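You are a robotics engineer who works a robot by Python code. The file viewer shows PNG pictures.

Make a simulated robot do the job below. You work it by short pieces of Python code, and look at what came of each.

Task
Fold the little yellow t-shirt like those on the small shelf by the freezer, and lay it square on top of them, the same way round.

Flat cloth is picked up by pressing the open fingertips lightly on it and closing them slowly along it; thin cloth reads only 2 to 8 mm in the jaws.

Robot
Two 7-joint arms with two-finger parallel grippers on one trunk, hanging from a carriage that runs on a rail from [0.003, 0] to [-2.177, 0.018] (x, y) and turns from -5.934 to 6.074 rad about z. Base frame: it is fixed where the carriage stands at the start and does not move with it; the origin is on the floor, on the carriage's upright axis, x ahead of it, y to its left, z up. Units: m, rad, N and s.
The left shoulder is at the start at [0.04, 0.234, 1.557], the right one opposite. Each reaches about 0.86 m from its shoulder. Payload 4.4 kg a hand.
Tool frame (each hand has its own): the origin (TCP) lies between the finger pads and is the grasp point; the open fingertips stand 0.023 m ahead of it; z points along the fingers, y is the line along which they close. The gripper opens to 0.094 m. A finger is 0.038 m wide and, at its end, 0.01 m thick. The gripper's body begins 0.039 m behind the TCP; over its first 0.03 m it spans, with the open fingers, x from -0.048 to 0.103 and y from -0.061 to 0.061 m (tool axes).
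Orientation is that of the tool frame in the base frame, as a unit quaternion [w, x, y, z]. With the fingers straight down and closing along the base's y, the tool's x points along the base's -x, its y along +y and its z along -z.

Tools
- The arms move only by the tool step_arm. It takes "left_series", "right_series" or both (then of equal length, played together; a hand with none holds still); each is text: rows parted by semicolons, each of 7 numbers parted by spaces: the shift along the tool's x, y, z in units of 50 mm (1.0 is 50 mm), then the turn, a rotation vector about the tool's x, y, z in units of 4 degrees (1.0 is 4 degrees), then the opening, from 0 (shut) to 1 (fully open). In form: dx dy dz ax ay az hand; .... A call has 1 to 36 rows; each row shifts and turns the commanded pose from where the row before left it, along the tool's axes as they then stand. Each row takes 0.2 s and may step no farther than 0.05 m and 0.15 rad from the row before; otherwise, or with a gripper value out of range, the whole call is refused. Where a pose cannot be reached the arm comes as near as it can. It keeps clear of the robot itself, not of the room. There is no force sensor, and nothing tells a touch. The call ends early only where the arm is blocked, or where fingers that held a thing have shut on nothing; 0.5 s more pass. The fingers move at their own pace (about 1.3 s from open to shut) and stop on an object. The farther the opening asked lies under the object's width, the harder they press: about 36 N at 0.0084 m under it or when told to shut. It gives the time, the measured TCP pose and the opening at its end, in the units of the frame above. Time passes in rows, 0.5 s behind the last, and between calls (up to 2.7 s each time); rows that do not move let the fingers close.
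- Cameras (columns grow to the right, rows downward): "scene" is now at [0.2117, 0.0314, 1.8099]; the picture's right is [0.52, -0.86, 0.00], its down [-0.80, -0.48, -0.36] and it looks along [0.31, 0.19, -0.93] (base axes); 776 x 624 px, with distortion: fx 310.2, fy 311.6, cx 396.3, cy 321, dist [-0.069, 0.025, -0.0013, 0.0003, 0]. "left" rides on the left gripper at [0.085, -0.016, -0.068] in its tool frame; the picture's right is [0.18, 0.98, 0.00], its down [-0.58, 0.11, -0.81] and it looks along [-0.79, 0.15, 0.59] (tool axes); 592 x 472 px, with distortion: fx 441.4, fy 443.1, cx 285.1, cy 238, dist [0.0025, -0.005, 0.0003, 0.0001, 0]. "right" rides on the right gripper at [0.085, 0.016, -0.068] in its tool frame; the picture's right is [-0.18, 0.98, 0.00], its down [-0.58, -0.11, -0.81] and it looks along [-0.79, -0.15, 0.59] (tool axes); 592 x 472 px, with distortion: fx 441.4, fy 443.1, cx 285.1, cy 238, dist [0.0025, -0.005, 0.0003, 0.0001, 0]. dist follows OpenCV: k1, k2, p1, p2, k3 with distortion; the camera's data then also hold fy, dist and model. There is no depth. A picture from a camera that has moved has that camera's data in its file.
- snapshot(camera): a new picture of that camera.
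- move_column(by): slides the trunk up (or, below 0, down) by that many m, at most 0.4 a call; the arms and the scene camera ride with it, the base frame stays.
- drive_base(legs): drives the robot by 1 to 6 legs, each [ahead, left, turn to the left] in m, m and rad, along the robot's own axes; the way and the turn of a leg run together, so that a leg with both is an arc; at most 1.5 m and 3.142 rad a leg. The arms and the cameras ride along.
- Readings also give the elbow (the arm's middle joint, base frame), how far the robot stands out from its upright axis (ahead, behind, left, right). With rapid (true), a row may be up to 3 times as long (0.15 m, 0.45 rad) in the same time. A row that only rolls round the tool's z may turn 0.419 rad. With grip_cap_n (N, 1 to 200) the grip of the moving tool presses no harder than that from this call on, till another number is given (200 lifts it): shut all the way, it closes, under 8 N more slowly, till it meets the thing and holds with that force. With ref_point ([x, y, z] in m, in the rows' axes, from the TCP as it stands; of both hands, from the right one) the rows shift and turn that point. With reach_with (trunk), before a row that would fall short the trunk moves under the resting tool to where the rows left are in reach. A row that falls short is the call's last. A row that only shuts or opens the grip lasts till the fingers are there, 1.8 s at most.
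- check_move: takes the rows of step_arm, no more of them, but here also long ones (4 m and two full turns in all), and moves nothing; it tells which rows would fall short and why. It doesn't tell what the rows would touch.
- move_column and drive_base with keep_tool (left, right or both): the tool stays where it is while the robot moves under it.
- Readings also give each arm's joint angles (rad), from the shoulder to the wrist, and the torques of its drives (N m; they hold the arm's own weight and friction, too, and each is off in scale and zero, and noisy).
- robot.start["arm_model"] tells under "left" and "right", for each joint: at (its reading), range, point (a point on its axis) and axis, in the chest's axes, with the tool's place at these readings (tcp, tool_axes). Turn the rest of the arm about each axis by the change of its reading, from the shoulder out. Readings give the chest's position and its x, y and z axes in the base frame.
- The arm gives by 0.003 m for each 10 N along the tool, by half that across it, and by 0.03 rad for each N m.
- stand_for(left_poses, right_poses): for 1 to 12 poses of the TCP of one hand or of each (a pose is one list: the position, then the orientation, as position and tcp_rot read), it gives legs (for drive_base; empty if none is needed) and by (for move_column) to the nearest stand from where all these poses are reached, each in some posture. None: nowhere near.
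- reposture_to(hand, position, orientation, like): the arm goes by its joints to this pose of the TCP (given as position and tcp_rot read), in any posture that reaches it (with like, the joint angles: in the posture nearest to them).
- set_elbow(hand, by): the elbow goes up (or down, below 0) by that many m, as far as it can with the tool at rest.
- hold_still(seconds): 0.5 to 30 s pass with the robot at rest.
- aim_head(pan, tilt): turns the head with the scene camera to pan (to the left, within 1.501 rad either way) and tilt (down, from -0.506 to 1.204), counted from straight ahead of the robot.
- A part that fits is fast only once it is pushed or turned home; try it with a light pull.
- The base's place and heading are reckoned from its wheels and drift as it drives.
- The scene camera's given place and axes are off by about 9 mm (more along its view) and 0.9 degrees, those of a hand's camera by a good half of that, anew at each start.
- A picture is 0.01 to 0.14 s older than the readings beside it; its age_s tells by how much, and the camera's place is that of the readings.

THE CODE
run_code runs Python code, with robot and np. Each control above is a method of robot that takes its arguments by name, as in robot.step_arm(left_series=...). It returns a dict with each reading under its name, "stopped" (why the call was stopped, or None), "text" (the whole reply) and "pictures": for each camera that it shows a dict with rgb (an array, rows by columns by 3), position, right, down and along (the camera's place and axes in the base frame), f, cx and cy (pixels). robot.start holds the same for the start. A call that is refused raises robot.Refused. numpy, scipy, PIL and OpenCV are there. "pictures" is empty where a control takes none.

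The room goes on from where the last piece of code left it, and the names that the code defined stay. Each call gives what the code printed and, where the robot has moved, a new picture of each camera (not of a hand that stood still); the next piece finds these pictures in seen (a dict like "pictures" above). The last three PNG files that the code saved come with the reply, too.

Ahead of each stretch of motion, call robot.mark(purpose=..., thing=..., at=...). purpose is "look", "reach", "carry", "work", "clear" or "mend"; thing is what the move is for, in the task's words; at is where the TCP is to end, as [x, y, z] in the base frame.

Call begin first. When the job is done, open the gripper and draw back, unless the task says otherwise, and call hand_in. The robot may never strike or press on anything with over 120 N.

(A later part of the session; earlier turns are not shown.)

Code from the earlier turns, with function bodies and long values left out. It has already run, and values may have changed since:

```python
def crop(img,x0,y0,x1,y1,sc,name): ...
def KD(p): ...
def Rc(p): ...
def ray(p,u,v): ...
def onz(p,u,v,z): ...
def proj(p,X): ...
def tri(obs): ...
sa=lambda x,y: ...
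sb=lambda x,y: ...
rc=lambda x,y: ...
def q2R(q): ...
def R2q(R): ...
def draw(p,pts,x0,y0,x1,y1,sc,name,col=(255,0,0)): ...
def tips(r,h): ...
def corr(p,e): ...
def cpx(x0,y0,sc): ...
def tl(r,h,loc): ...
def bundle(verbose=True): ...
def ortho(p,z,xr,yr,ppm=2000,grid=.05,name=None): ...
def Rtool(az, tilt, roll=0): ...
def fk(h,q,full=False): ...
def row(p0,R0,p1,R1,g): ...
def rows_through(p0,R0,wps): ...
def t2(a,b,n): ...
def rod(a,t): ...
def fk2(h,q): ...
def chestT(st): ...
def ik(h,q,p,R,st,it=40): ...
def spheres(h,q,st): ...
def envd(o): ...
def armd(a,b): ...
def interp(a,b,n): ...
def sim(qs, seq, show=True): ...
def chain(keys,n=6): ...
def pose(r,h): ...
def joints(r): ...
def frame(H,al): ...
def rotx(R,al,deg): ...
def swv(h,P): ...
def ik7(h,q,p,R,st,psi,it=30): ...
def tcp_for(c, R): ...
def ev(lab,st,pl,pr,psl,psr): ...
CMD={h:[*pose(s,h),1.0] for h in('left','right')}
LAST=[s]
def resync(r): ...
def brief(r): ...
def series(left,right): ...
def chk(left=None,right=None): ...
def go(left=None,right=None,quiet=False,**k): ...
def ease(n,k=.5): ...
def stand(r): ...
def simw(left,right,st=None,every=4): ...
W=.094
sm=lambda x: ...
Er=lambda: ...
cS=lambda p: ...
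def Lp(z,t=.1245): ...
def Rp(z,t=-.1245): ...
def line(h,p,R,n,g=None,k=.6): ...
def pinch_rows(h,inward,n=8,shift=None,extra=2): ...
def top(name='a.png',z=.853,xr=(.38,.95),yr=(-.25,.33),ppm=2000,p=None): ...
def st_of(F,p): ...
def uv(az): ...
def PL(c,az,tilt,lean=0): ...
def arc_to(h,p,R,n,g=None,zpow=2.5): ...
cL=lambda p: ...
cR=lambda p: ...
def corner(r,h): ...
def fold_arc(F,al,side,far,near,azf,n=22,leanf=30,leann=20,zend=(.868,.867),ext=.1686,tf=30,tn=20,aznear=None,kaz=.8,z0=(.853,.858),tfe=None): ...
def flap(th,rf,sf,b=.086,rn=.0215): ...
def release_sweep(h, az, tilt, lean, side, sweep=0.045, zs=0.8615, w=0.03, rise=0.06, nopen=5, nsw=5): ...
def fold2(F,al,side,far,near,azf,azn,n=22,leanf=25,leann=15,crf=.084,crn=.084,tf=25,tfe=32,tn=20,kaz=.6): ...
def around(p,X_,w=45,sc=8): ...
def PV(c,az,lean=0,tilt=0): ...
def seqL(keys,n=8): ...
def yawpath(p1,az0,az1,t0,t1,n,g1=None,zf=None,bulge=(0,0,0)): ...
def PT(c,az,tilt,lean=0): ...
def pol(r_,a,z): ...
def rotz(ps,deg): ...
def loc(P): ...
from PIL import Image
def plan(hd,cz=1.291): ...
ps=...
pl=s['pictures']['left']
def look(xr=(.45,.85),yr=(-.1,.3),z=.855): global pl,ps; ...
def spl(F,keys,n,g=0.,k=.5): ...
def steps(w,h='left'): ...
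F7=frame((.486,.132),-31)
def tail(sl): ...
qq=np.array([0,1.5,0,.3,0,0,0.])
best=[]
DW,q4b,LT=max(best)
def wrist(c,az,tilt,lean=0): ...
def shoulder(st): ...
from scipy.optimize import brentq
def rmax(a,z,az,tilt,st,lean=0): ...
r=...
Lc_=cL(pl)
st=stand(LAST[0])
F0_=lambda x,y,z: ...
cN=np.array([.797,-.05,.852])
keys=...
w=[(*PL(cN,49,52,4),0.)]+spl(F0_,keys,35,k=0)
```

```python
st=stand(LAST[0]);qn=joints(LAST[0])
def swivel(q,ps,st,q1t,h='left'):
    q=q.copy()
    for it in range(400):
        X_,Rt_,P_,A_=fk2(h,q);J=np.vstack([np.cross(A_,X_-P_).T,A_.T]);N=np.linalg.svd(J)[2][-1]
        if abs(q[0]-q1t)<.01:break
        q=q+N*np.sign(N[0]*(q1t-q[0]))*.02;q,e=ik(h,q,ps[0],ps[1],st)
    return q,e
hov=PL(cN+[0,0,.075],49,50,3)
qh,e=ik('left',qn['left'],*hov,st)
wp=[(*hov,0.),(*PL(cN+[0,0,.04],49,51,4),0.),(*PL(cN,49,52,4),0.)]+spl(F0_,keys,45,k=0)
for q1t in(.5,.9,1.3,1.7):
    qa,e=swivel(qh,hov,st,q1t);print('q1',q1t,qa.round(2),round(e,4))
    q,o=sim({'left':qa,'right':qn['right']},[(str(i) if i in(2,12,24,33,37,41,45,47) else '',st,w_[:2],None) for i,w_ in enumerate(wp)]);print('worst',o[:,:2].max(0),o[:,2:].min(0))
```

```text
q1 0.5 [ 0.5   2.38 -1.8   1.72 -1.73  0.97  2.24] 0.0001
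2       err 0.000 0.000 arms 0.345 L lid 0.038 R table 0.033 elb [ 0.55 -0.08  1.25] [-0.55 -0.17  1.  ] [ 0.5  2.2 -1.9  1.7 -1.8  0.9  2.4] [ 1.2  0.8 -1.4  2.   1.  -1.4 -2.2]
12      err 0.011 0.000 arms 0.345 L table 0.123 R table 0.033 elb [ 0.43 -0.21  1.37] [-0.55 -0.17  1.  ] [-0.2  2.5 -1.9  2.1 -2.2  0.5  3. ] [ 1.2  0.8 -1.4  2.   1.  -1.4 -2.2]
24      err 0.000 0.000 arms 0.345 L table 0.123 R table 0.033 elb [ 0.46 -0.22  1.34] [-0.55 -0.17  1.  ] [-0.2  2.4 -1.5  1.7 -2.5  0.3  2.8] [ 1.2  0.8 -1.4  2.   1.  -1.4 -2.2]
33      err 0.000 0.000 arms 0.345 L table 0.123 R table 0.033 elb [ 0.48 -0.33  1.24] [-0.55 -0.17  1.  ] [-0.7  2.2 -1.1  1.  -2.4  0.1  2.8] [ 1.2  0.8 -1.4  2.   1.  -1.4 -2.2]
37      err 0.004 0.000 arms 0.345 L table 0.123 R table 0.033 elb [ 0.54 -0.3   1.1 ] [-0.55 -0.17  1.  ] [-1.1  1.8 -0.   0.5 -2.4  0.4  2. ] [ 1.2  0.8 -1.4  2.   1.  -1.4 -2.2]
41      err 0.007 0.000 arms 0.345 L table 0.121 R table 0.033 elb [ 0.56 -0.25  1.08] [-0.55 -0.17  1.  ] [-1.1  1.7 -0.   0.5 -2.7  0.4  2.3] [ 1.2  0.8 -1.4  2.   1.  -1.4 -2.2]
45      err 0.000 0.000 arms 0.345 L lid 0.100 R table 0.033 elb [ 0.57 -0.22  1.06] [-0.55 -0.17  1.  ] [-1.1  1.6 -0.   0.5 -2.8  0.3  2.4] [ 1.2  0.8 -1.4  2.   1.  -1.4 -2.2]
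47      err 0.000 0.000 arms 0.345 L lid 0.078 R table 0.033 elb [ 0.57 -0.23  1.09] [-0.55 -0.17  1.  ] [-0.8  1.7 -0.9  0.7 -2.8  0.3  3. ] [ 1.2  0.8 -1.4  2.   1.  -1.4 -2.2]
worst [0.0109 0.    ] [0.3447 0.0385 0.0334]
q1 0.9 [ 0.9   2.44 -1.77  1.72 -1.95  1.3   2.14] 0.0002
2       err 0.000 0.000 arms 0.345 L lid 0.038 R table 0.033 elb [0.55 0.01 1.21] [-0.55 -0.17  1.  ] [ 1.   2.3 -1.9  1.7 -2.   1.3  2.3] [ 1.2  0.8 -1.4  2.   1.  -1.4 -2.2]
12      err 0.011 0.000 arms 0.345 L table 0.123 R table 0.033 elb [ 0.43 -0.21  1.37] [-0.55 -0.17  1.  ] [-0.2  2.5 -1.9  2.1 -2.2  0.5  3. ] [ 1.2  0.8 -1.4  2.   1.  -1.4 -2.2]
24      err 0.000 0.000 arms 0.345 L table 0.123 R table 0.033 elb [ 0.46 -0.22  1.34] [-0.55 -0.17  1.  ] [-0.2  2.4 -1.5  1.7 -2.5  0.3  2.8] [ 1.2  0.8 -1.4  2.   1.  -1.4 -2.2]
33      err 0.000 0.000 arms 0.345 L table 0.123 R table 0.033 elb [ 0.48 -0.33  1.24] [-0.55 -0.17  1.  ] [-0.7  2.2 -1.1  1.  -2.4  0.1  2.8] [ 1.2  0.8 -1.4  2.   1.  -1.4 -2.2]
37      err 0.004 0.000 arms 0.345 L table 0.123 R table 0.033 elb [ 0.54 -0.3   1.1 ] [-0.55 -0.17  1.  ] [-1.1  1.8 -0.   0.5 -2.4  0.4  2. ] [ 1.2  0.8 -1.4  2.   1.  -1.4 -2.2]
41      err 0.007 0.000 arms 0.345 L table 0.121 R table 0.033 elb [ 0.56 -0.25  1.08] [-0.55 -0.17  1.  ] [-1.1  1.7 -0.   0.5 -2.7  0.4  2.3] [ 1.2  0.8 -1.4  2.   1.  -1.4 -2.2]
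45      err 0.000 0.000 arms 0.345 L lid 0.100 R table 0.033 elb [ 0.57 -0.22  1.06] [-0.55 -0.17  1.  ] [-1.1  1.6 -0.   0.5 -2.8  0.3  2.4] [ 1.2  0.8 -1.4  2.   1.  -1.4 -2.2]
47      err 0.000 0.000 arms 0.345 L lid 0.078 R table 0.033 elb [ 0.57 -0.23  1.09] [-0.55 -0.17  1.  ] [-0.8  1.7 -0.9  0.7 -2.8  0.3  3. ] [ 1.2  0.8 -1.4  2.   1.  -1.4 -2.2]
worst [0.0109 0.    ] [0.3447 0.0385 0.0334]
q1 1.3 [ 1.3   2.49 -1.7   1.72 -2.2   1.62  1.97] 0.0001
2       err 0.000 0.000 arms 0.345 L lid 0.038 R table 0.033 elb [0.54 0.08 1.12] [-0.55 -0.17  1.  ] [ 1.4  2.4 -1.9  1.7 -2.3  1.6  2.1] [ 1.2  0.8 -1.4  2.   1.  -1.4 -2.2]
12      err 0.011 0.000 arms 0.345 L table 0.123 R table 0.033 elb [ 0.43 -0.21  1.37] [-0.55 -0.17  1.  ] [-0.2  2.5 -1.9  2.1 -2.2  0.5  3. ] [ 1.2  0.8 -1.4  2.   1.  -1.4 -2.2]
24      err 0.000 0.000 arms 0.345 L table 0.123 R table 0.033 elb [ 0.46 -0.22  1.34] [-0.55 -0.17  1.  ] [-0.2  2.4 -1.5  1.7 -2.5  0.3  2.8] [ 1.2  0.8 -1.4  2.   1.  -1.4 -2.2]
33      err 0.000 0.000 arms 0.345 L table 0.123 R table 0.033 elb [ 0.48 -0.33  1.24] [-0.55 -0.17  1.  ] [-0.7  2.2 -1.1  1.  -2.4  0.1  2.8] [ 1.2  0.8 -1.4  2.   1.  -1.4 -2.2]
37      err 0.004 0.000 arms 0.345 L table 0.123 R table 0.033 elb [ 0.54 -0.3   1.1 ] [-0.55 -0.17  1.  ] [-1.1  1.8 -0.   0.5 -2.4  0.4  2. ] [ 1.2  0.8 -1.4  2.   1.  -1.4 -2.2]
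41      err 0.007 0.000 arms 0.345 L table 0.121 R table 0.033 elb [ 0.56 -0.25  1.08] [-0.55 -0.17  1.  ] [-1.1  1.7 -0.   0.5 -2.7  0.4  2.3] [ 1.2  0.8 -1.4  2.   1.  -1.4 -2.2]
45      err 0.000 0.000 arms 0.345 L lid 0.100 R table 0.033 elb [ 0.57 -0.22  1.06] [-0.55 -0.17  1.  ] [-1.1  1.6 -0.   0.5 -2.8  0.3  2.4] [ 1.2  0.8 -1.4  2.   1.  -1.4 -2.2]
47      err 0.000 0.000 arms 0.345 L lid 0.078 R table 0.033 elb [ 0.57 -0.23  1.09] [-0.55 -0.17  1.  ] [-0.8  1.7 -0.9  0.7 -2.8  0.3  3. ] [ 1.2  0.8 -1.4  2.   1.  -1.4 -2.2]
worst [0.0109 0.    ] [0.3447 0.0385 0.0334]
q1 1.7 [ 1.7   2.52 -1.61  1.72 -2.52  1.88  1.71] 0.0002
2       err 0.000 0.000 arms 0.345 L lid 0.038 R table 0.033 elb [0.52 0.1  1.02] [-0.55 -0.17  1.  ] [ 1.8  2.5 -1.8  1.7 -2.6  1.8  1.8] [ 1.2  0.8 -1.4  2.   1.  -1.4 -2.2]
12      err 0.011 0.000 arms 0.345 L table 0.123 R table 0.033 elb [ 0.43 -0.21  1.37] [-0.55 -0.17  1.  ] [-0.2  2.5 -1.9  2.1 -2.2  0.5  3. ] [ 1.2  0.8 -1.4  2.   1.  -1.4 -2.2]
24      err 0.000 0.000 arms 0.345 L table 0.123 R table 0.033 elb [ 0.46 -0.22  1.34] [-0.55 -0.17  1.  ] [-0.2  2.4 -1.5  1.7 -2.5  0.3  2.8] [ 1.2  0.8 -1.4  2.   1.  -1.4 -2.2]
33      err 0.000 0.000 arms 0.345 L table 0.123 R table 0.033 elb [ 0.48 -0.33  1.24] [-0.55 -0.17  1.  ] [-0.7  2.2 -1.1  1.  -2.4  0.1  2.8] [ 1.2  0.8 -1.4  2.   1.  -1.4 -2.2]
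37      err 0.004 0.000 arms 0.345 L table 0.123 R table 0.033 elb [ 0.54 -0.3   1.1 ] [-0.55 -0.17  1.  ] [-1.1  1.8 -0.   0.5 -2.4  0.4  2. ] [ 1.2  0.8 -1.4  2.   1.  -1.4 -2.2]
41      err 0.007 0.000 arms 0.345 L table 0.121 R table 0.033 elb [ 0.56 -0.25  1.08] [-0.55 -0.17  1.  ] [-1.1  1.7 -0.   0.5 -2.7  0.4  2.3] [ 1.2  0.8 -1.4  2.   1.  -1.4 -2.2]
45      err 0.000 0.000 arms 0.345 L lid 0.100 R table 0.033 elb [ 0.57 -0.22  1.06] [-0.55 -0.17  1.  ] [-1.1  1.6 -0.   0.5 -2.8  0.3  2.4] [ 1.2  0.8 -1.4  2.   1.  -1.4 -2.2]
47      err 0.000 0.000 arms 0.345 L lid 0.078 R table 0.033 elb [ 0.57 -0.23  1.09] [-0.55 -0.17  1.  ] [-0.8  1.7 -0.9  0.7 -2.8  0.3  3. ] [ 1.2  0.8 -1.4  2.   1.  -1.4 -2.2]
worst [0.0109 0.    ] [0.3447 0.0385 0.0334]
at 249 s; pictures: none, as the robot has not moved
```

```python
keys=[(*cN,49,52,4),(*cN+[-.008,.004,.05],49,55,0),(.79,-.05,.96,47,60,0),(.81,-.065,1.015,40,62,0),(.87,-.17,1.03,15,62,0),(.91,-.36,1.03,-10,63,0),(.935,-.51,1.025,-18,70,0),
      (*pol(1.106,-30,.985),-18,82,0),(*pol(1.103,-26.5,.93),-18,80,0),(*pol(1.094,-23,.878),-18,76,0),(1.012,-.35,.868,-12,72,0)]
wp=[(*hov,0.),(*PL(cN+[0,0,.04],49,51,4),0.),(*PL(cN,49,52,4),0.)]+spl(F0_,keys,45,k=0)
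def flipw(q): q=q.copy();q[4]+=np.pi*(1 if q[4]<0 else -1);q[5]*=-1;q[6]+=np.pi*(1 if q[6]<0 else -1);return q
def flips(q): q=q.copy();q[0]+=np.pi;q[1]=np.pi-q[1];q[2]+=np.pi;return q
cands={}
for q1t in(.9,1.3):
    qa,e=swivel(qh,hov,st,q1t);cands['L%.1f'%q1t]=ik('left',flipw(qa),*hov,st)[0]
for q1t in(-1.1,-.7):
    qa,e=swivel(qh,hov,st,q1t);cands['R%.1f'%q1t]=ik('left',flips(qa),*hov,st)[0];cands['Rw%.1f'%q1t]=ik('left',flipw(flips(qa)),*hov,st)[0]
Rb,tb=chestT(st)
for n,qa in cands.items():
    path=[Rb@fk2('left',qn['left']+(qa-qn['left'])*f)[0]+tb for f in np.linspace(0,1,21)];path=np.array(path)
    print('==',n,qa.round(2),'joint path: min z %.3f max dev %.3f'%(path[:,2].min(),np.linalg.norm(path-path[0],axis=1).max()))
    q,o=sim({'left':qa,'right':qn['right']},[(str(i) if i in(2,12,24,33,37,41,45,47) else '',st,w_[:2],None) for i,w_ in enumerate(wp)]);print('worst',o[:,:2].max(0),o[:,2:].min(0))
```

```text
0.55 -0.17  1.  ] [-0.6  1.7 -1.   0.7  0.4 -0.3 -0.3] [ 1.2  0.8 -1.4  2.   1.  -1.4 -2.2]
worst [0.0002 0.    ] [0.3447 0.0385 0.0334]
== L1.3 [ 1.3   2.49 -1.7   1.72  0.94 -1.62 -1.17] joint path: min z 0.950 max dev 0.166
2       err 0.000 0.000 arms 0.345 L lid 0.038 R table 0.033 elb [0.54 0.08 1.12] [-0.55 -0.17  1.  ] [ 1.4  2.4 -1.9  1.7  0.9 -1.6 -1.1] [ 1.2  0.8 -1.4  2.   1.  -1.4 -2.2]
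12      err 0.000 0.000 arms 0.345 L table 0.123 R table 0.033 elb [0.52 0.09 1.2 ] [-0.55 -0.17  1.  ] [ 1.1  2.5 -1.5  1.8  0.8 -1.5 -1.3] [ 1.2  0.8 -1.4  2.   1.  -1.4 -2.2]
24      err 0.000 0.000 arms 0.345 L table 0.123 R table 0.033 elb [ 0.58 -0.04  1.17] [-0.55 -0.17  1.  ] [ 1.1  2.1 -1.4  1.4  0.8 -1.  -1.7] [ 1.2  0.8 -1.4  2.   1.  -1.4 -2.2]
33      err 0.000 0.000 arms 0.345 L table 0.123 R table 0.033 elb [ 0.57 -0.21  1.09] [-0.55 -0.17  1.  ] [ 1.1  1.6 -1.1  0.8  0.5 -0.7 -1.9] [ 1.2  0.8 -1.4  2.   1.  -1.4 -2.2]
37      err 0.000 0.000 arms 0.345 L table 0.103 R table 0.033 elb [ 0.54 -0.28  1.05] [-0.55 -0.17  1.  ] [ 1.   1.4 -1.1  0.3  0.1 -0.4 -1.6] [ 1.2  0.8 -1.4  2.   1.  -1.4 -2.2]
41      err 0.000 0.000 arms 0.345 L table 0.102 R table 0.033 elb [ 0.56 -0.24  1.04] [-0.55 -0.17  1.  ] [ 0.6  1.5 -1.2  0.4  0.3 -0.3 -1.3] [ 1.2  0.8 -1.4  2.   1.  -1.4 -2.2]
45      err 0.000 0.000 arms 0.345 L lid 0.096 R table 0.033 elb [ 0.57 -0.21  1.06] [-0.55 -0.17  1.  ] [ 0.3  1.6 -1.4  0.6  0.4 -0.3 -0.8] [ 1.2  0.8 -1.4  2.   1.  -1.4 -2.2]
47      err 0.000 0.000 arms 0.345 L lid 0.074 R table 0.033 elb [ 0.58 -0.2   1.09] [-0.55 -0.17  1.  ] [ 0.2  1.7 -1.5  0.7  0.4 -0.3 -0.7] [ 1.2  0.8 -1.4  2.   1.  -1.4 -2.2]
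worst [0.0002 0.    ] [0.3447 0.0385 0.0334]
== R-1.1 [2.05 0.95 1.53 1.72 1.09 0.32 0.23] joint path: min z 0.813 max dev 0.763
2       err 0.000 0.000 arms 0.345 L lid 0.038 R table 0.033 elb [ 0.5  -0.35  1.13] [-0.55 -0.17  1.  ] [1.9 1.  1.8 1.7 1.1 0.2 0.3] [ 1.2  0.8 -1.4  2.   1.  -1.4 -2.2]
12      err 0.000 0.000 arms 0.345 L table 0.123 R table 0.033 elb [ 0.45 -0.3   1.3 ] [-0.55 -0.17  1.  ] [ 2.6  0.8  1.4  1.8  0.9 -0.1  0. ] [ 1.2  0.8 -1.4  2.   1.  -1.4 -2.2]
24      err 0.000 0.000 arms 0.345 L table 0.123 R table 0.033 elb [ 0.48 -0.25  1.3 ] [-0.55 -0.17  1.  ] [ 2.8  0.8  1.7  1.4  0.5 -0.2 -0.2] [ 1.2  0.8 -1.4  2.   1.  -1.4 -2.2]
33      err 0.000 0.000 arms 0.345 L table 0.123 R table 0.033 elb [ 0.48 -0.35  1.17] [-0.55 -0.17  1.  ] [ 2.1  1.   2.   0.8  0.8  0.  -0. ] [ 1.2  0.8 -1.4  2.   1.  -1.4 -2.2]
37      err 0.000 0.000 arms 0.345 L table 0.094 R table 0.033 elb [ 0.51 -0.32  1.03] [-0.55 -0.17  1.  ] [1.2 1.1 1.5 0.3 1.2 0.2 0.8] [ 1.2  0.8 -1.4  2.   1.  -1.4 -2.2]
41      err 0.000 0.000 arms 0.345 L table 0.099 R table 0.033 elb [ 0.53 -0.3   1.04] [-0.55 -0.17  1.  ] [ 1.4  1.2  2.4  0.4  0.8 -0.1  0.2] [ 1.2  0.8 -1.4  2.   1.  -1.4 -2.2]
45      err 0.000 0.000 arms 0.345 L table 0.108 R table 0.033 elb [ 0.55 -0.28  1.05] [-0.55 -0.17  1.  ] [ 1.5  1.3  2.5  0.6  0.1 -0.2  0.7] [ 1.2  0.8 -1.4  2.   1.  -1.4 -2.2]
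47      err 0.000 0.000 arms 0.345 L lid 0.080 R table 0.033 elb [ 0.55 -0.27  1.07] [-0.55 -0.17  1.  ] [ 1.7  1.3  2.3  0.7  0.1 -0.2  0.7] [ 1.2  0.8 -1.4  2.   1.  -1.4 -2.2]
worst [0.0002 0.    ] [0.3447 0.0385 0.0334]
== Rw-1.1 [ 2.05  0.95  1.53  1.72 -2.05 -0.32 -2.91] joint path: min z 0.814 max dev 0.766
2       err 0.000 0.000 arms 0.345 L lid 0.038 R table 0.033 elb [ 0.5  -0.35  1.13] [-0.55 -0.17  1.  ] [ 1.9  1.   1.8  1.7 -2.1 -0.2 -2.8] [ 1.2  0.8 -1.4  2.   1.  -1.4 -2.2]
12      err 0.000 0.000 arms 0.345 L table 0.123 R table 0.033 elb [ 0.45 -0.31  1.29] [-0.55 -0.17  1.  ] [ 2.5  0.8  1.4  1.8 -2.4  0.1 -3. ] [ 1.2  0.8 -1.4  2.   1.  -1.4 -2.2]
24      err 0.010 0.000 arms 0.345 L table 0.123 R table 0.033 elb [ 0.47 -0.29  1.29] [-0.55 -0.17  1.  ] [ 2.7  0.8  1.7  1.4 -2.8  0.1 -3. ] [ 1.2  0.8 -1.4  2.   1.  -1.4 -2.2]
33      err 0.000 0.000 arms 0.345 L table 0.123 R table 0.033 elb [ 0.48 -0.35  1.17] [-0.55 -0.17  1.  ] [ 2.1  1.   2.   0.8 -2.7 -0.  -2.9] [ 1.2  0.8 -1.4  2.   1.  -1.4 -2.2]
37      err 0.000 0.000 arms 0.345 L table 0.096 R table 0.033 elb [ 0.51 -0.32  1.04] [-0.55 -0.17  1.  ] [ 1.3  1.1  1.6  0.3 -2.2 -0.1 -2.2] [ 1.2  0.8 -1.4  2.   1.  -1.4 -2.2]
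41      err 0.000 0.000 arms 0.345 L table 0.095 R table 0.033 elb [ 0.53 -0.3   1.03] [-0.55 -0.17  1.  ] [ 1.3  1.2  2.3  0.4 -2.5  0.1 -2.6] [ 1.2  0.8 -1.4  2.   1.  -1.4 -2.2]
45      err 0.005 0.000 arms 0.345 L lid 0.107 R table 0.033 elb [ 0.55 -0.27  1.07] [-0.55 -0.17  1.  ] [ 1.8  1.3  2.5  0.6 -2.8  0.2 -3. ] [ 1.2  0.8 -1.4  2.   1.  -1.4 -2.2]
47      err 0.002 0.000 arms 0.345 L lid 0.080 R table 0.033 elb [ 0.56 -0.25  1.09] [-0.55 -0.17  1.  ] [ 2.   1.4  2.3  0.7 -2.8  0.2 -3. ] [ 1.2  0.8 -1.4  2.   1.  -1.4 -2.2]
worst [0.0197 0.    ] [0.3447 0.0385 0.0334]
== R-0.7 [ 2.45  0.93  1.44  1.72 -0.06  0.18  1.21] joint path: min z 0.816 max dev 0.759
2       err 0.000 0.000 arms 0.345 L lid 0.038 R table 0.033 elb [ 0.51 -0.32  1.17] [-0.55 -0.17  1.  ] [ 2.1  1.   1.7  1.7 -0.   0.1  1.3] [ 1.2  0.8 -1.4  2.   1.  -1.4 -2.2]
12      err 0.000 0.000 arms 0.345 L table 0.123 R table 0.033 elb [ 0.45 -0.33  1.27] [-0.55 -0.17  1.  ] [ 2.4  0.8  1.4  1.8 -0.2 -0.1  1.2] [ 1.2  0.8 -1.4  2.   1.  -1.4 -2.2]
24      err 0.000 0.000 arms 0.345 L table 0.123 R table 0.033 elb [ 0.46 -0.3   1.28] [-0.55 -0.17  1.  ] [ 2.6  0.8  1.7  1.4 -0.4 -0.2  1. ] [ 1.2  0.8 -1.4  2.   1.  -1.4 -2.2]
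33      err 0.000 0.000 arms 0.345 L table 0.123 R table 0.033 elb [ 0.48 -0.35  1.17] [-0.55 -0.17  1.  ] [ 2.1  1.   2.   0.8 -0.3  0.   1.1] [ 1.2  0.8 -1.4  2.   1.  -1.4 -2.2]
37      err 0.000 0.000 arms 0.345 L table 0.102 R table 0.033 elb [ 0.51 -0.33  1.05] [-0.55 -0.17  1.  ] [1.4 1.1 1.9 0.3 0.  0.1 1.4] [ 1.2  0.8 -1.4  2.   1.  -1.4 -2.2]
41      err 0.000 0.000 arms 0.345 L table 0.089 R table 0.033 elb [ 0.53 -0.3   1.02] [-0.55 -0.17  1.  ] [ 1.2  1.1  2.1  0.4  0.  -0.1  1.4] [ 1.2  0.8 -1.4  2.   1.  -1.4 -2.2]
45      err 0.000 0.000 arms 0.345 L table 0.092 R table 0.033 elb [ 0.53 -0.29  1.03] [-0.55 -0.17  1.  ] [ 1.2  1.2  2.3  0.6 -0.2 -0.2  1.4] [ 1.2  0.8 -1.4  2.   1.  -1.4 -2.2]
47      err 0.000 0.000 arms 0.345 L lid 0.080 R table 0.033 elb [ 0.54 -0.29  1.04] [-0.55 -0.17  1.  ] [ 1.4  1.2  2.2  0.7 -0.2 -0.2  1.4] [ 1.2  0.8 -1.4  2.   1.  -1.4 -2.2]
worst [0.0002 0.    ] [0.3447 0.0384 0.0334]
== Rw-0.7 [ 2.45  0.93  1.44  1.72  3.08 -0.18 -1.93] joint path: min z 0.823 max dev 0.757
2       err 0.000 0.000 arms 0.345 L lid 0.038 R table 0.033 elb [ 0.51 -0.32  1.18] [-0.55 -0.17  1.  ] [ 2.2  1.   1.7  1.7  2.8 -0.1 -1.6] [ 1.2  0.8 -1.4  2.   1.  -1.4 -2.2]
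12      err 0.000 0.000 arms 0.345 L table 0.123 R table 0.033 elb [ 0.45 -0.33  1.27] [-0.55 -0.17  1.  ] [ 2.4  0.8  1.4  1.8  2.7  0.1 -1.7] [ 1.2  0.8 -1.4  2.   1.  -1.4 -2.2]
24      err 0.000 0.000 arms 0.345 L table 0.123 R table 0.033 elb [ 0.46 -0.32  1.27] [-0.55 -0.17  1.  ] [ 2.5  0.8  1.6  1.4  2.5  0.2 -1.9] [ 1.2  0.8 -1.4  2.   1.  -1.4 -2.2]
33      err 0.000 0.000 arms 0.345 L table 0.123 R table 0.033 elb [ 0.48 -0.35  1.17] [-0.55 -0.17  1.  ] [ 2.1  1.   2.   0.8  2.5 -0.  -1.8] [ 1.2  0.8 -1.4  2.   1.  -1.4 -2.2]
37      err 0.000 0.000 arms 0.345 L table 0.104 R table 0.033 elb [ 0.51 -0.32  1.05] [-0.55 -0.17  1.  ] [ 1.4  1.1  2.   0.3  2.8 -0.1 -1.5] [ 1.2  0.8 -1.4  2.   1.  -1.4 -2.2]
41      err 0.000 0.000 arms 0.345 L table 0.086 R table 0.033 elb [ 0.53 -0.3   1.02] [-0.55 -0.17  1.  ] [ 1.1  1.1  2.   0.4  2.8  0.1 -1.3] [ 1.2  0.8 -1.4  2.   1.  -1.4 -2.2]
45      err 0.000 0.000 arms 0.345 L table 0.076 R table 0.033 elb [ 0.53 -0.29  1.  ] [-0.55 -0.17  1.  ] [ 1.   1.1  2.1  0.6  2.8  0.2 -1.2] [ 1.2  0.8 -1.4  2.   1.  -1.4 -2.2]
47      err 0.000 0.000 arms 0.345 L lid 0.075 R table 0.033 elb [ 0.53 -0.3   1.01] [-0.55 -0.17  1.  ] [ 1.1  1.1  2.1  0.7  2.7  0.3 -1.2] [ 1.2  0.8 -1.4  2.   1.  -1.4 -2.2]
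worst [0.0002 0.    ] [0.3447 0.0384 0.0334]
at 249 s; pictures: none, as the robot has not moved
```

```python
hov=PL(cN+[0,0,.09],49,50,3);qh,e=ik('left',qn['left'],*hov,st)
wp=[(*hov,0.),(*PL(cN+[0,0,.04],49,51,4),0.),(*PL(cN,49,52,4),0.)]+spl(F0_,keys,45,k=0)
cands={}
for q1t in(1.15,1.3):
    qa,e=swivel(qh,hov,st,q1t);cands['S%.2f'%q1t]=qa;cands['F%.2f'%q1t]=ik('left',flipw(qa),*hov,st)[0]
for n,qa in cands.items():
    qs=[qn['left']+(qa-qn['left'])*f for f in np.linspace(0,1,21)]
    path=np.array([Rb@fk2('left',q_)[0]+tb for q_ in qs]);lo=min((lambda s_:(s_[6:,2]-s_[6:,3]).min())(spheres('left',q_,st)) for q_ in qs)
    print('==',n,qa.round(2),'min z %.3f max dev %.3f lowest %.3f'%(path[:,2].min(),np.linalg.norm(path-path[0],axis=1).max(),lo),path[10].round(2))
    q,o=sim({'left':qa,'right':qn['right']},[(str(i) if i in(2,24,37,41,45,47) else '',st,w_[:2],None) for i,w_ in enumerate(wp)]);print('worst',o[:,:2].max(0),o[:,2:].min(0))
```

```text
== S1.15 [ 1.14  2.49 -1.69  1.72 -2.09  1.52  2.01] min z 0.952 max dev 0.042 lowest 0.934 [ 0.76 -0.07  0.95]
2       err 0.000 0.000 arms 0.345 L lid 0.038 R table 0.033 elb [0.55 0.06 1.16] [-0.55 -0.17  1.  ] [ 1.2  2.4 -1.9  1.7 -2.2  1.5  2.2] [ 1.2  0.8 -1.4  2.   1.  -1.4 -2.2]
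24      err 0.000 0.000 arms 0.345 L table 0.123 R table 0.033 elb [ 0.57 -0.05  1.19] [-0.55 -0.17  1.  ] [ 1.   2.2 -1.4  1.4 -2.3  0.9  1.5] [ 1.2  0.8 -1.4  2.   1.  -1.4 -2.2]
37      err 0.000 0.000 arms 0.345 L table 0.108 R table 0.033 elb [ 0.54 -0.29  1.06] [-0.55 -0.17  1.  ] [ 1.3  1.4 -1.8  0.3 -2.8  0.4  1.7] [ 1.2  0.8 -1.4  2.   1.  -1.4 -2.2]
41      err 0.000 0.000 arms 0.345 L table 0.106 R table 0.033 elb [ 0.56 -0.25  1.05] [-0.55 -0.17  1.  ] [ 1.1  1.5 -1.9  0.4 -2.7  0.3  2. ] [ 1.2  0.8 -1.4  2.   1.  -1.4 -2.2]
45      err 0.000 0.000 arms 0.345 L lid 0.096 R table 0.033 elb [ 0.58 -0.21  1.06] [-0.55 -0.17  1.  ] [ 0.9  1.6 -2.   0.6 -2.8  0.3  2.3] [ 1.2  0.8 -1.4  2.   1.  -1.4 -2.2]
47      err 0.000 0.000 arms 0.345 L lid 0.074 R table 0.033 elb [ 0.58 -0.18  1.08] [-0.55 -0.17  1.  ] [ 0.9  1.7 -2.   0.7 -2.7  0.4  2.3] [ 1.2  0.8 -1.4  2.   1.  -1.4 -2.2]
worst [0.0002 0.    ] [0.3447 0.0385 0.0334]
== F1.15 [ 1.14  2.49 -1.69  1.72  1.05 -1.52 -1.13] min z 0.952 max dev 0.161 lowest 0.934 [ 0.87 -0.18  1.01]
2       err 0.000 0.000 arms 0.345 L lid 0.038 R table 0.033 elb [0.55 0.06 1.16] [-0.55 -0.17  1.  ] [ 1.2  2.4 -1.9  1.7  0.9 -1.5 -1. ] [ 1.2  0.8 -1.4  2.   1.  -1.4 -2.2]
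24      err 0.000 0.000 arms 0.345 L table 0.123 R table 0.033 elb [ 0.57 -0.05  1.19] [-0.55 -0.17  1.  ] [ 1.   2.2 -1.4  1.4  0.8 -0.9 -1.7] [ 1.2  0.8 -1.4  2.   1.  -1.4 -2.2]
37      err 0.000 0.000 arms 0.345 L table 0.101 R table 0.033 elb [ 0.54 -0.28  1.04] [-0.55 -0.17  1.  ] [ 1.   1.4 -0.9  0.3  0.1 -0.4 -1.7] [ 1.2  0.8 -1.4  2.   1.  -1.4 -2.2]
41      err 0.000 0.000 arms 0.345 L table 0.101 R table 0.033 elb [ 0.56 -0.24  1.04] [-0.55 -0.17  1.  ] [ 0.5  1.5 -1.   0.4  0.3 -0.4 -1.3] [ 1.2  0.8 -1.4  2.   1.  -1.4 -2.2]
45      err 0.000 0.000 arms 0.345 L lid 0.096 R table 0.033 elb [ 0.57 -0.21  1.07] [-0.55 -0.17  1.  ] [ 0.1  1.6 -1.2  0.6  0.4 -0.3 -0.8] [ 1.2  0.8 -1.4  2.   1.  -1.4 -2.2]
47      err 0.000 0.000 arms 0.345 L lid 0.074 R table 0.033 elb [ 0.58 -0.2   1.09] [-0.55 -0.17  1.  ] [-0.   1.7 -1.3  0.7  0.4 -0.3 -0.6] [ 1.2  0.8 -1.4  2.   1.  -1.4 -2.2]
worst [0.0002 0.    ] [0.3447 0.0385 0.0334]
== S1.30 [ 1.3   2.51 -1.66  1.72 -2.19  1.65  1.94] min z 0.950 max dev 0.047 lowest 0.932 [ 0.76 -0.07  0.95]
2       err 0.000 0.000 arms 0.345 L lid 0.038 R table 0.033 elb [0.54 0.08 1.12] [-0.55 -0.17  1.  ] [ 1.4  2.4 -1.9  1.7 -2.3  1.6  2.1] [ 1.2  0.8 -1.4  2.   1.  -1.4 -2.2]
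24      err 0.000 0.000 arms 0.345 L table 0.123 R table 0.033 elb [ 0.58 -0.04  1.17] [-0.55 -0.17  1.  ] [ 1.1  2.1 -1.4  1.4 -2.4  1.   1.4] [ 1.2  0.8 -1.4  2.   1.  -1.4 -2.2]
37      err 0.000 0.000 arms 0.345 L table 0.108 R table 0.033 elb [ 0.54 -0.29  1.06] [-0.55 -0.17  1.  ] [ 1.3  1.4 -1.8  0.3 -2.8  0.4  1.7] [ 1.2  0.8 -1.4  2.   1.  -1.4 -2.2]
41      err 0.000 0.000 arms 0.345 L table 0.106 R table 0.033 elb [ 0.56 -0.25  1.05] [-0.55 -0.17  1.  ] [ 1.1  1.5 -1.9  0.4 -2.7  0.3  2. ] [ 1.2  0.8 -1.4  2.   1.  -1.4 -2.2]
45      err 0.000 0.000 arms 0.345 L lid 0.096 R table 0.033 elb [ 0.58 -0.21  1.06] [-0.55 -0.17  1.  ] [ 0.9  1.6 -2.   0.6 -2.8  0.3  2.3] [ 1.2  0.8 -1.4  2.   1.  -1.4 -2.2]
47      err 0.000 0.000 arms 0.345 L lid 0.074 R table 0.033 elb [ 0.58 -0.18  1.08] [-0.55 -0.17  1.  ] [ 0.9  1.7 -2.   0.7 -2.7  0.4  2.3] [ 1.2  0.8 -1.4  2.   1.  -1.4 -2.2]
worst [0.0002 0.    ] [0.3447 0.0385 0.0334]
== F1.30 [ 1.3   2.51 -1.66  1.72  0.95 -1.65 -1.21] min z 0.950 max dev 0.174 lowest 0.932 [ 0.87 -0.19  1.02]
2       err 0.000 0.000 arms 0.345 L lid 0.038 R table 0.033 elb [0.54 0.08 1.12] [-0.55 -0.17  1.  ] [ 1.4  2.4 -1.9  1.7  0.8 -1.6 -1.1] [ 1.2  0.8 -1.4  2.   1.  -1.4 -2.2]
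24      err 0.000 0.000 arms 0.345 L table 0.123 R table 0.033 elb [ 0.58 -0.04  1.17] [-0.55 -0.17  1.  ] [ 1.1  2.1 -1.4  1.4  0.7 -1.  -1.7] [ 1.2  0.8 -1.4  2.   1.  -1.4 -2.2]
37      err 0.000 0.000 arms 0.345 L table 0.103 R table 0.033 elb [ 0.54 -0.28  1.05] [-0.55 -0.17  1.  ] [ 1.   1.4 -1.1  0.3  0.1 -0.4 -1.6] [ 1.2  0.8 -1.4  2.   1.  -1.4 -2.2]
41      err 0.000 0.000 arms 0.345 L table 0.102 R table 0.033 elb [ 0.56 -0.24  1.04] [-0.55 -0.17  1.  ] [ 0.6  1.5 -1.2  0.4  0.3 -0.3 -1.2] [ 1.2  0.8 -1.4  2.   1.  -1.4 -2.2]
45      err 0.000 0.000 arms 0.345 L lid 0.096 R table 0.033 elb [ 0.57 -0.21  1.06] [-0.55 -0.17  1.  ] [ 0.3  1.6 -1.4  0.6  0.4 -0.3 -0.8] [ 1.2  0.8 -1.4  2.   1.  -1.4 -2.2]
47      err 0.000 0.000 arms 0.345 L lid 0.074 R table 0.033 elb [ 0.58 -0.2   1.09] [-0.55 -0.17  1.  ] [ 0.2  1.7 -1.5  0.7  0.4 -0.3 -0.7] [ 1.2  0.8 -1.4  2.   1.  -1.4 -2.2]
worst [0.0002 0.    ] [0.3447 0.0385 0.0334]
at 249 s; pictures: none, as the robot has not moved
```

```python
qa,e=swivel(qh,hov,st,1.22)
robot.mark(purpose='reach',thing='folded yellow t-shirt (neck edge)',at=[float(v) for v in hov[0]])
r=robot.reposture_to(hand='left',position=[float(v) for v in hov[0]],orientation=[float(v) for v in R2q(hov[1])],like=[float(v) for v in qa]);LAST[0]=r
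CMD['left'][0],CMD['left'][1]=hov[0].copy(),hov[1].copy();brief(r);resync(r)
w=[(*PL(cN,49,52,4),0.)]+spl(F0_,keys,35,k=0);t=chk(w);simw(w,None,every=5)
look((.62,.92),(-.16,.16),z=.856);crop(ps['rgb'],170,270,310,380,7,'c.png')
```

```text
t 252.7 stopped None base [0.0008, 0.003, -1.835] chest [-0.0, 0.0, 1.0852]
left [ 0.7941 -0.055   0.9708] dev mm [-0.5  0.1 -0.5] deg 0.34 w 0.0823 elb [0.525, 0.086, 1.189] 
   q [1.18, 2.501, -1.684, 1.724, -2.108, 1.553, 2.0] tau [-14.96, 5.84, 11.6, -2.98, -0.59, 0.54, -0.07]
right [-0.307  -0.4456  0.8373] dev mm [ 0.2  0.  -0.5] deg 0.00 w 0.0426 elb [-0.547, -0.168, 0.995] 
   q [1.229, 0.808, -1.424, 2.012, 1.028, -1.365, -2.18] tau [19.75, 3.98, 7.06, 1.76, -0.8, 0.09, 0.24]
check: every row is in reach
0       err 0.000 0.000 arms 0.345 L lid 0.039 R table 0.033 elb [0.55 0.07 1.15] [-0.55 -0.17  1.  ] [ 1.3  2.4 -1.9  1.7 -2.2  1.5  2.1] [ 1.2  0.8 -1.4  2.   1.  -1.4 -2.2]
5       err 0.000 0.000 arms 0.345 L table 0.123 R table 0.033 elb [0.51 0.09 1.22] [-0.55 -0.17  1.  ] [ 1.1  2.5 -1.6  1.8 -2.3  1.6  2.1] [ 1.2  0.8 -1.4  2.   1.  -1.4 -2.2]
10      err 0.000 0.000 arms 0.345 L table 0.123 R table 0.033 elb [0.53 0.06 1.22] [-0.55 -0.17  1.  ] [ 1.   2.5 -1.5  1.7 -2.3  1.3  1.8] [ 1.2  0.8 -1.4  2.   1.  -1.4 -2.2]
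15      err 0.000 0.000 arms 0.345 L table 0.123 R table 0.033 elb [ 0.56 -0.01  1.2 ] [-0.55 -0.17  1.  ] [ 1.   2.3 -1.4  1.5 -2.4  1.   1.6] [ 1.2  0.8 -1.4  2.   1.  -1.4 -2.2]
20      err 0.000 0.000 arms 0.345 L table 0.123 R table 0.033 elb [ 0.58 -0.11  1.16] [-0.55 -0.17  1.  ] [ 1.   2.  -1.2  1.2 -2.4  0.9  1.3] [ 1.2  0.8 -1.4  2.   1.  -1.4 -2.2]
25      err 0.000 0.000 arms 0.345 L table 0.119 R table 0.033 elb [ 0.56 -0.24  1.07] [-0.55 -0.17  1.  ] [ 1.   1.5 -1.   0.6 -2.8  0.6  1.4] [ 1.2  0.8 -1.4  2.   1.  -1.4 -2.2]
30      err 0.000 0.000 arms 0.345 L table 0.108 R table 0.033 elb [ 0.56 -0.25  1.05] [-0.55 -0.17  1.  ] [ 1.1  1.5 -1.9  0.4 -2.8  0.4  2. ] [ 1.2  0.8 -1.4  2.   1.  -1.4 -2.2]
35      err 0.000 0.000 arms 0.345 L lid 0.074 R table 0.033 elb [ 0.58 -0.18  1.08] [-0.55 -0.17  1.  ] [ 0.9  1.7 -2.   0.7 -2.7  0.4  2.3] [ 1.2  0.8 -1.4  2.   1.  -1.4 -2.2]
worst [0.0002 0.    ] [0.3447 0.0386 0.0333]
at 253 s; pictures: scene, left, t.png, o.png, c.png
```

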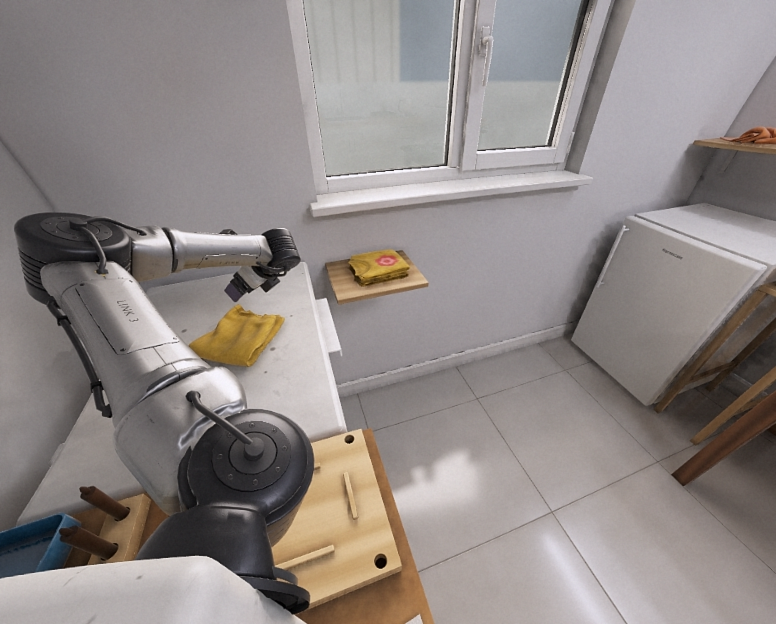

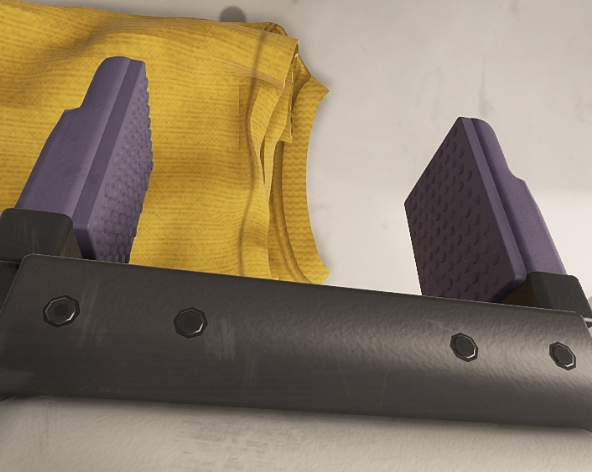

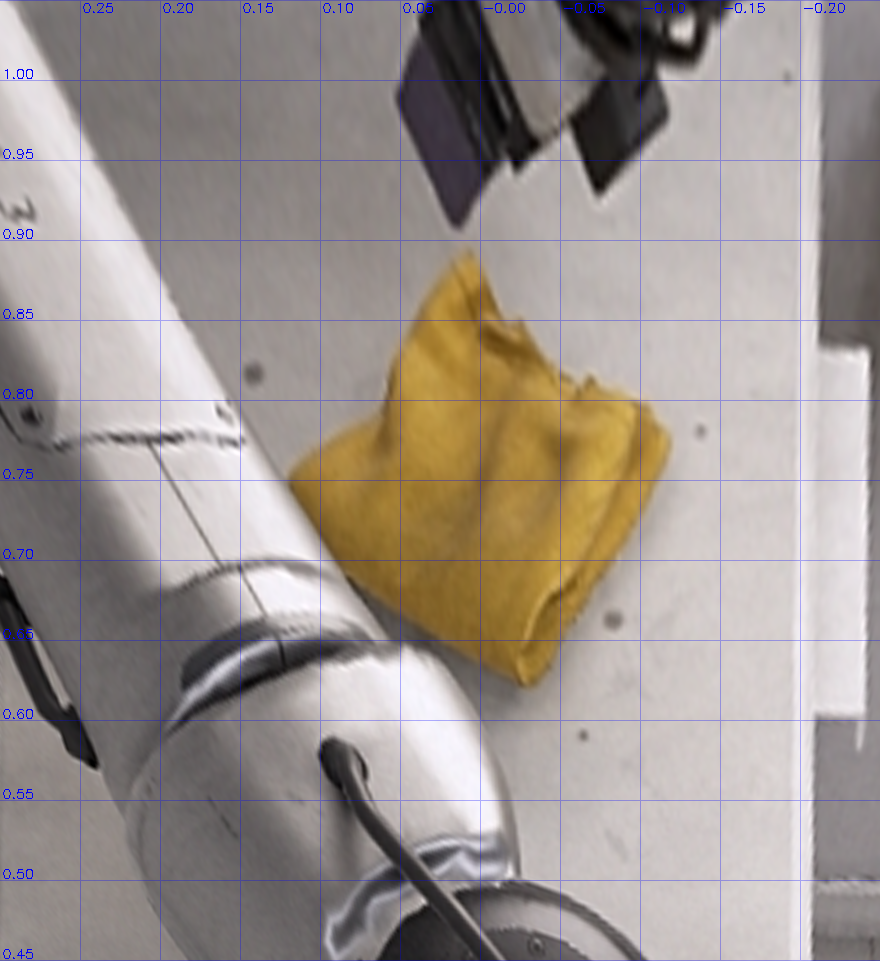

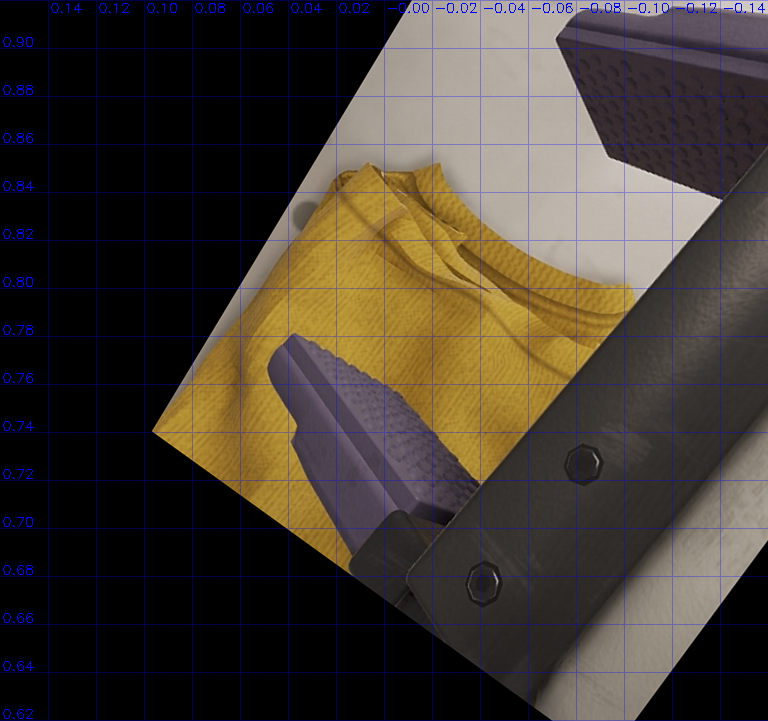

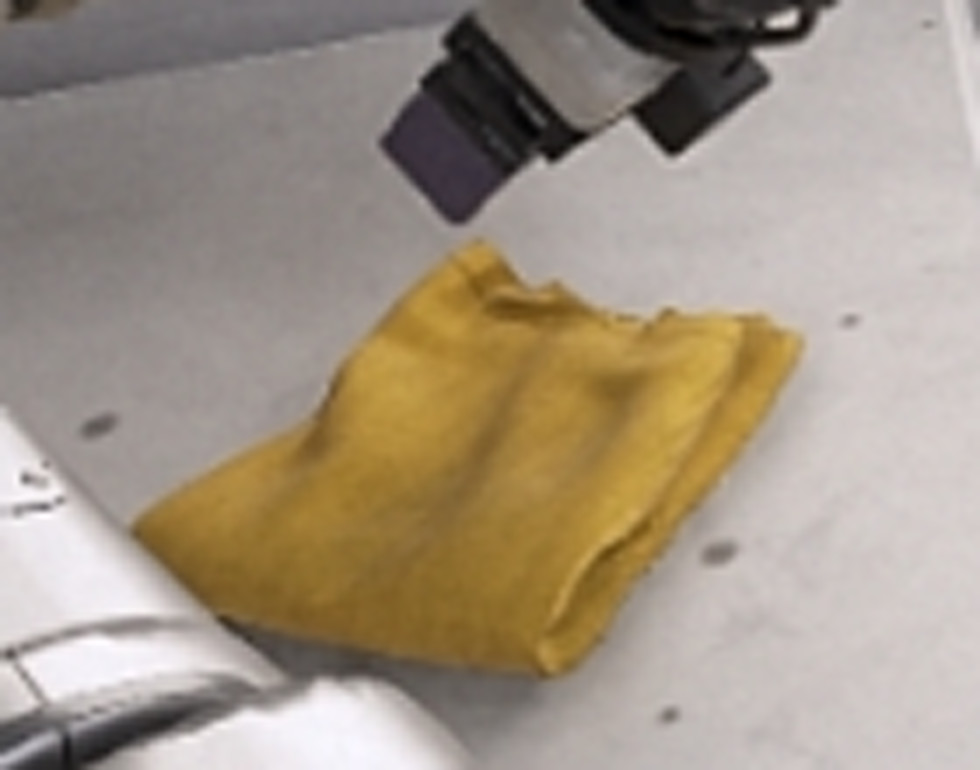

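```python
AZ=49;dd=uv(AZ+90);w0=.060
cin=np.array([.772,-.031,0]);cC=cin-dd*w0/2
Lw=line('left',*PL(cC+[0,0,.8523],AZ,52,3.6),8,g=w0/W,k=.8)
for i,e_ in enumerate(Lw): Lw[i]=(e_[0],e_[1],max(w0/W,CMD['left'][2]-(CMD['left'][2]-w0/W)*(i+1)/4))
robot.mark(purpose='reach',thing='folded yellow t-shirt (neck edge)',at=[float(v) for v in Lw[-1][0]])
r=go(Lw)
print(tl(r,'left',[-.019,-.03,.023]),tl(r,'left',[-.019,.03,.023]))
pl=robot.snapshot(camera='left')['pictures']['left'];Image.fromarray(pl['rgb']).resize((1184,944)).save('l.png')
ps=robot.snapshot(camera='scene')['pictures']['scene'];crop(ps['rgb'],170,270,310,380,7,'c.png')
```

```text
t 254.5 stopped None base [0.0008, 0.003, -1.835] chest [0.0004, 0.0, 1.0851]
left [ 0.793  -0.0566  0.8833] dev mm [1.2 0.1 1.9] deg 0.53 w 0.0602 elb [0.545, 0.068, 1.15] 
   q [1.274, 2.403, -1.916, 1.696, -2.227, 1.489, 2.143] tau [-14.09, 3.68, 9.45, -1.84, -0.1, 0.26, 0.05]
right [-0.3065 -0.4457  0.8374] dev mm [ 0.5 -0.1  0.1] deg 0.00 w 0.0426 elb [-0.547, -0.168, 0.995] 
   q [1.229, 0.808, -1.424, 2.012, 1.028, -1.365, -2.18] tau [19.8, 3.84, 6.75, 1.44, -0.83, 0.13, 0.2]
[ 0.7734 -0.0306  0.8562] [ 0.8183 -0.0702  0.8523]
at 255 s; pictures: scene, left, l.png, c.png
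```

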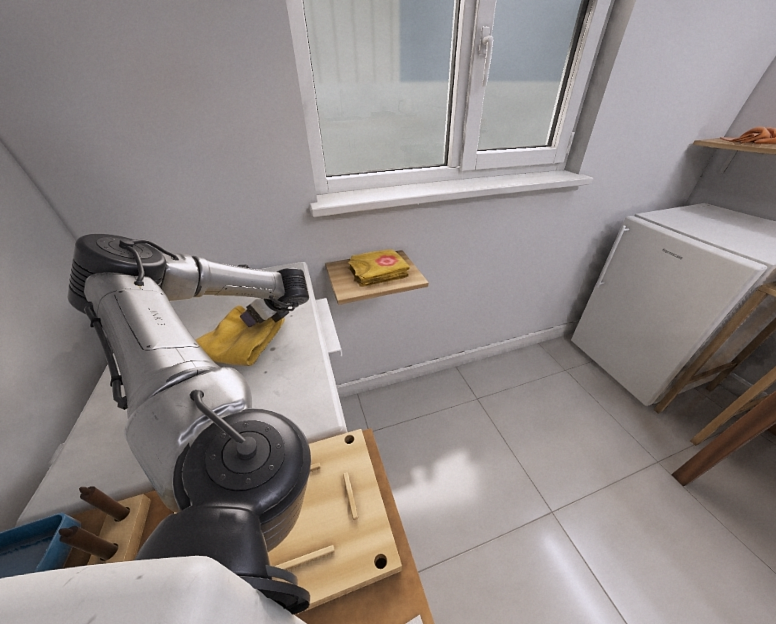

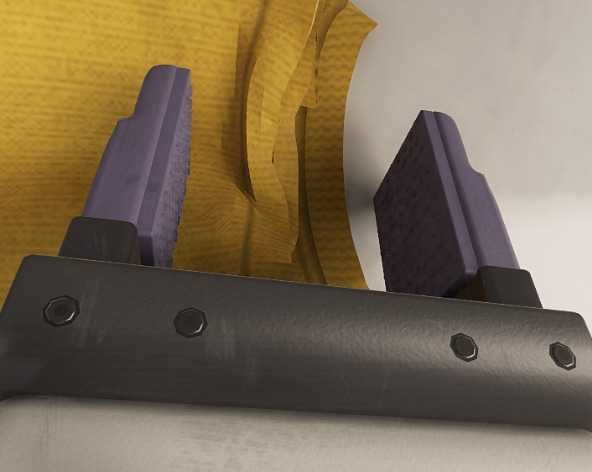

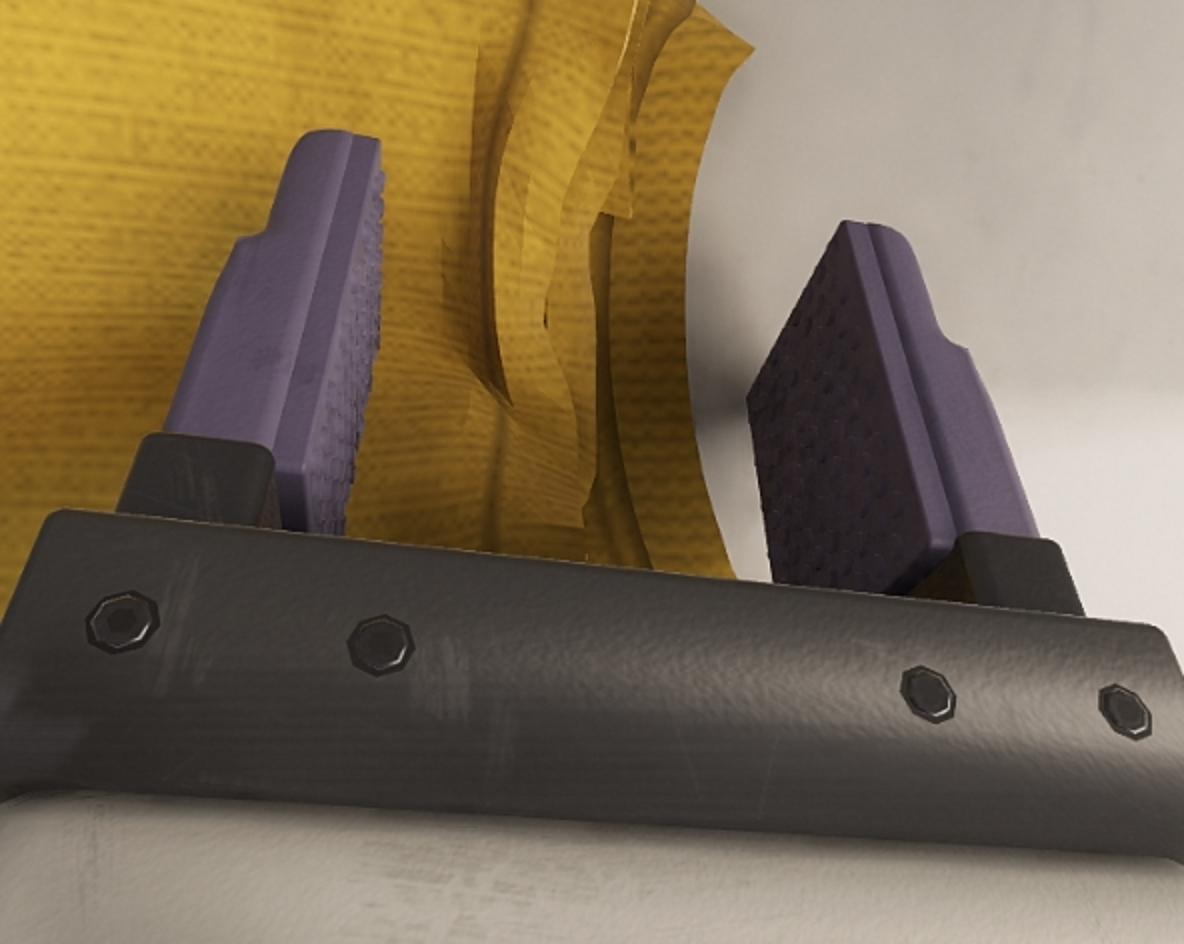

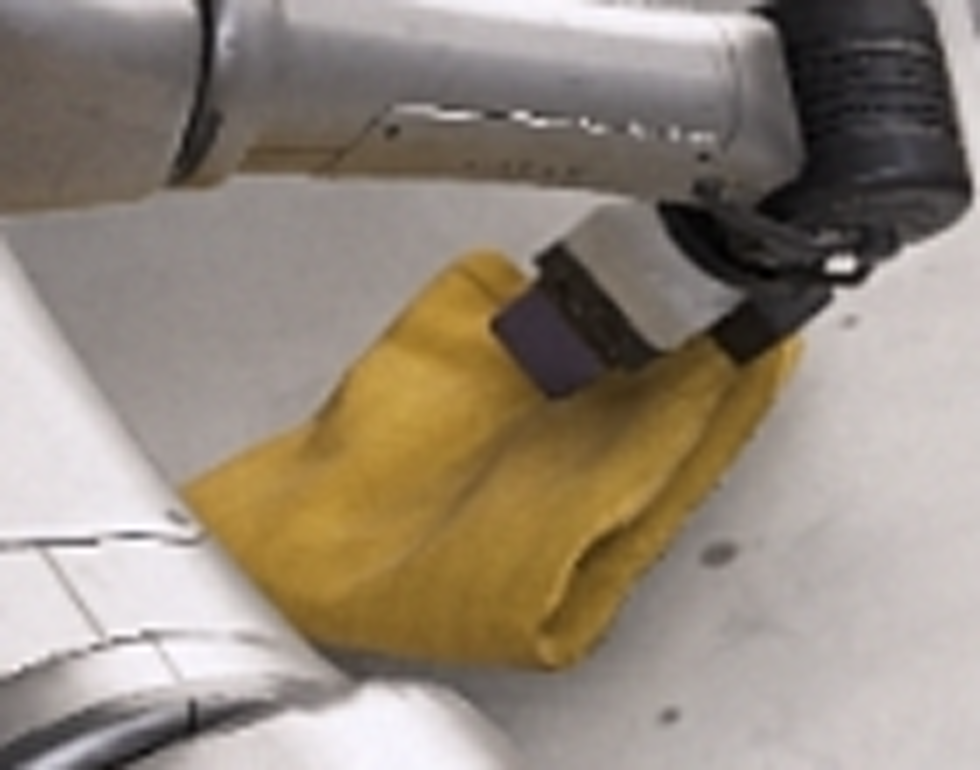

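```python
Lw=[];n=11
for i in range(0,n+3):
    wa=max(.012,w0*(1-max(0,i-1)/n));ln=min(12,np.degrees(np.arcsin(.0066/wa)))
    c=cin-dd*wa/2*np.cos(np.radians(ln));c[2]=.8545-wa/2*np.sin(np.radians(ln))
    Lw.append((*PL(c,AZ,52,ln),max(0,w0*(1-i/n))/W))
print(steps(Lw))
r=go(Lw)
pl=robot.snapshot(camera='left')['pictures']['left'];Image.fromarray(pl['rgb']).resize((1184,944)).save('l.png')
ps=robot.snapshot(camera='scene')['pictures']['scene'];crop(ps['rgb'],170,270,310,380,7,'c.png')
```

```text
(np.float64(0.0027), 0.047)
t 262.1 stopped None base [0.0007, 0.003, -1.835] chest [0.0001, 0.0, 1.085]
left [ 0.7776 -0.0435  0.8827] dev mm [0.8 0.2 1. ] deg 0.29 w 0.0042 elb [0.545, 0.064, 1.161] 
   q [1.229, 2.4, -1.93, 1.712, -2.155, 1.532, 2.065] tau [-14.15, 4.67, 9.39, -2.14, -0.31, 0.54, -0.06]
right [-0.3069 -0.4457  0.8374] dev mm [ 0.1 -0.1  0.1] deg 0.00 w 0.0426 elb [-0.547, -0.168, 0.995] 
   q [1.229, 0.808, -1.424, 2.012, 1.03, -1.365, -2.18] tau [19.49, 4.17, 6.74, 1.74, -0.8, 0.08, 0.2]
at 262 s; pictures: scene, left, l.png, c.png
```

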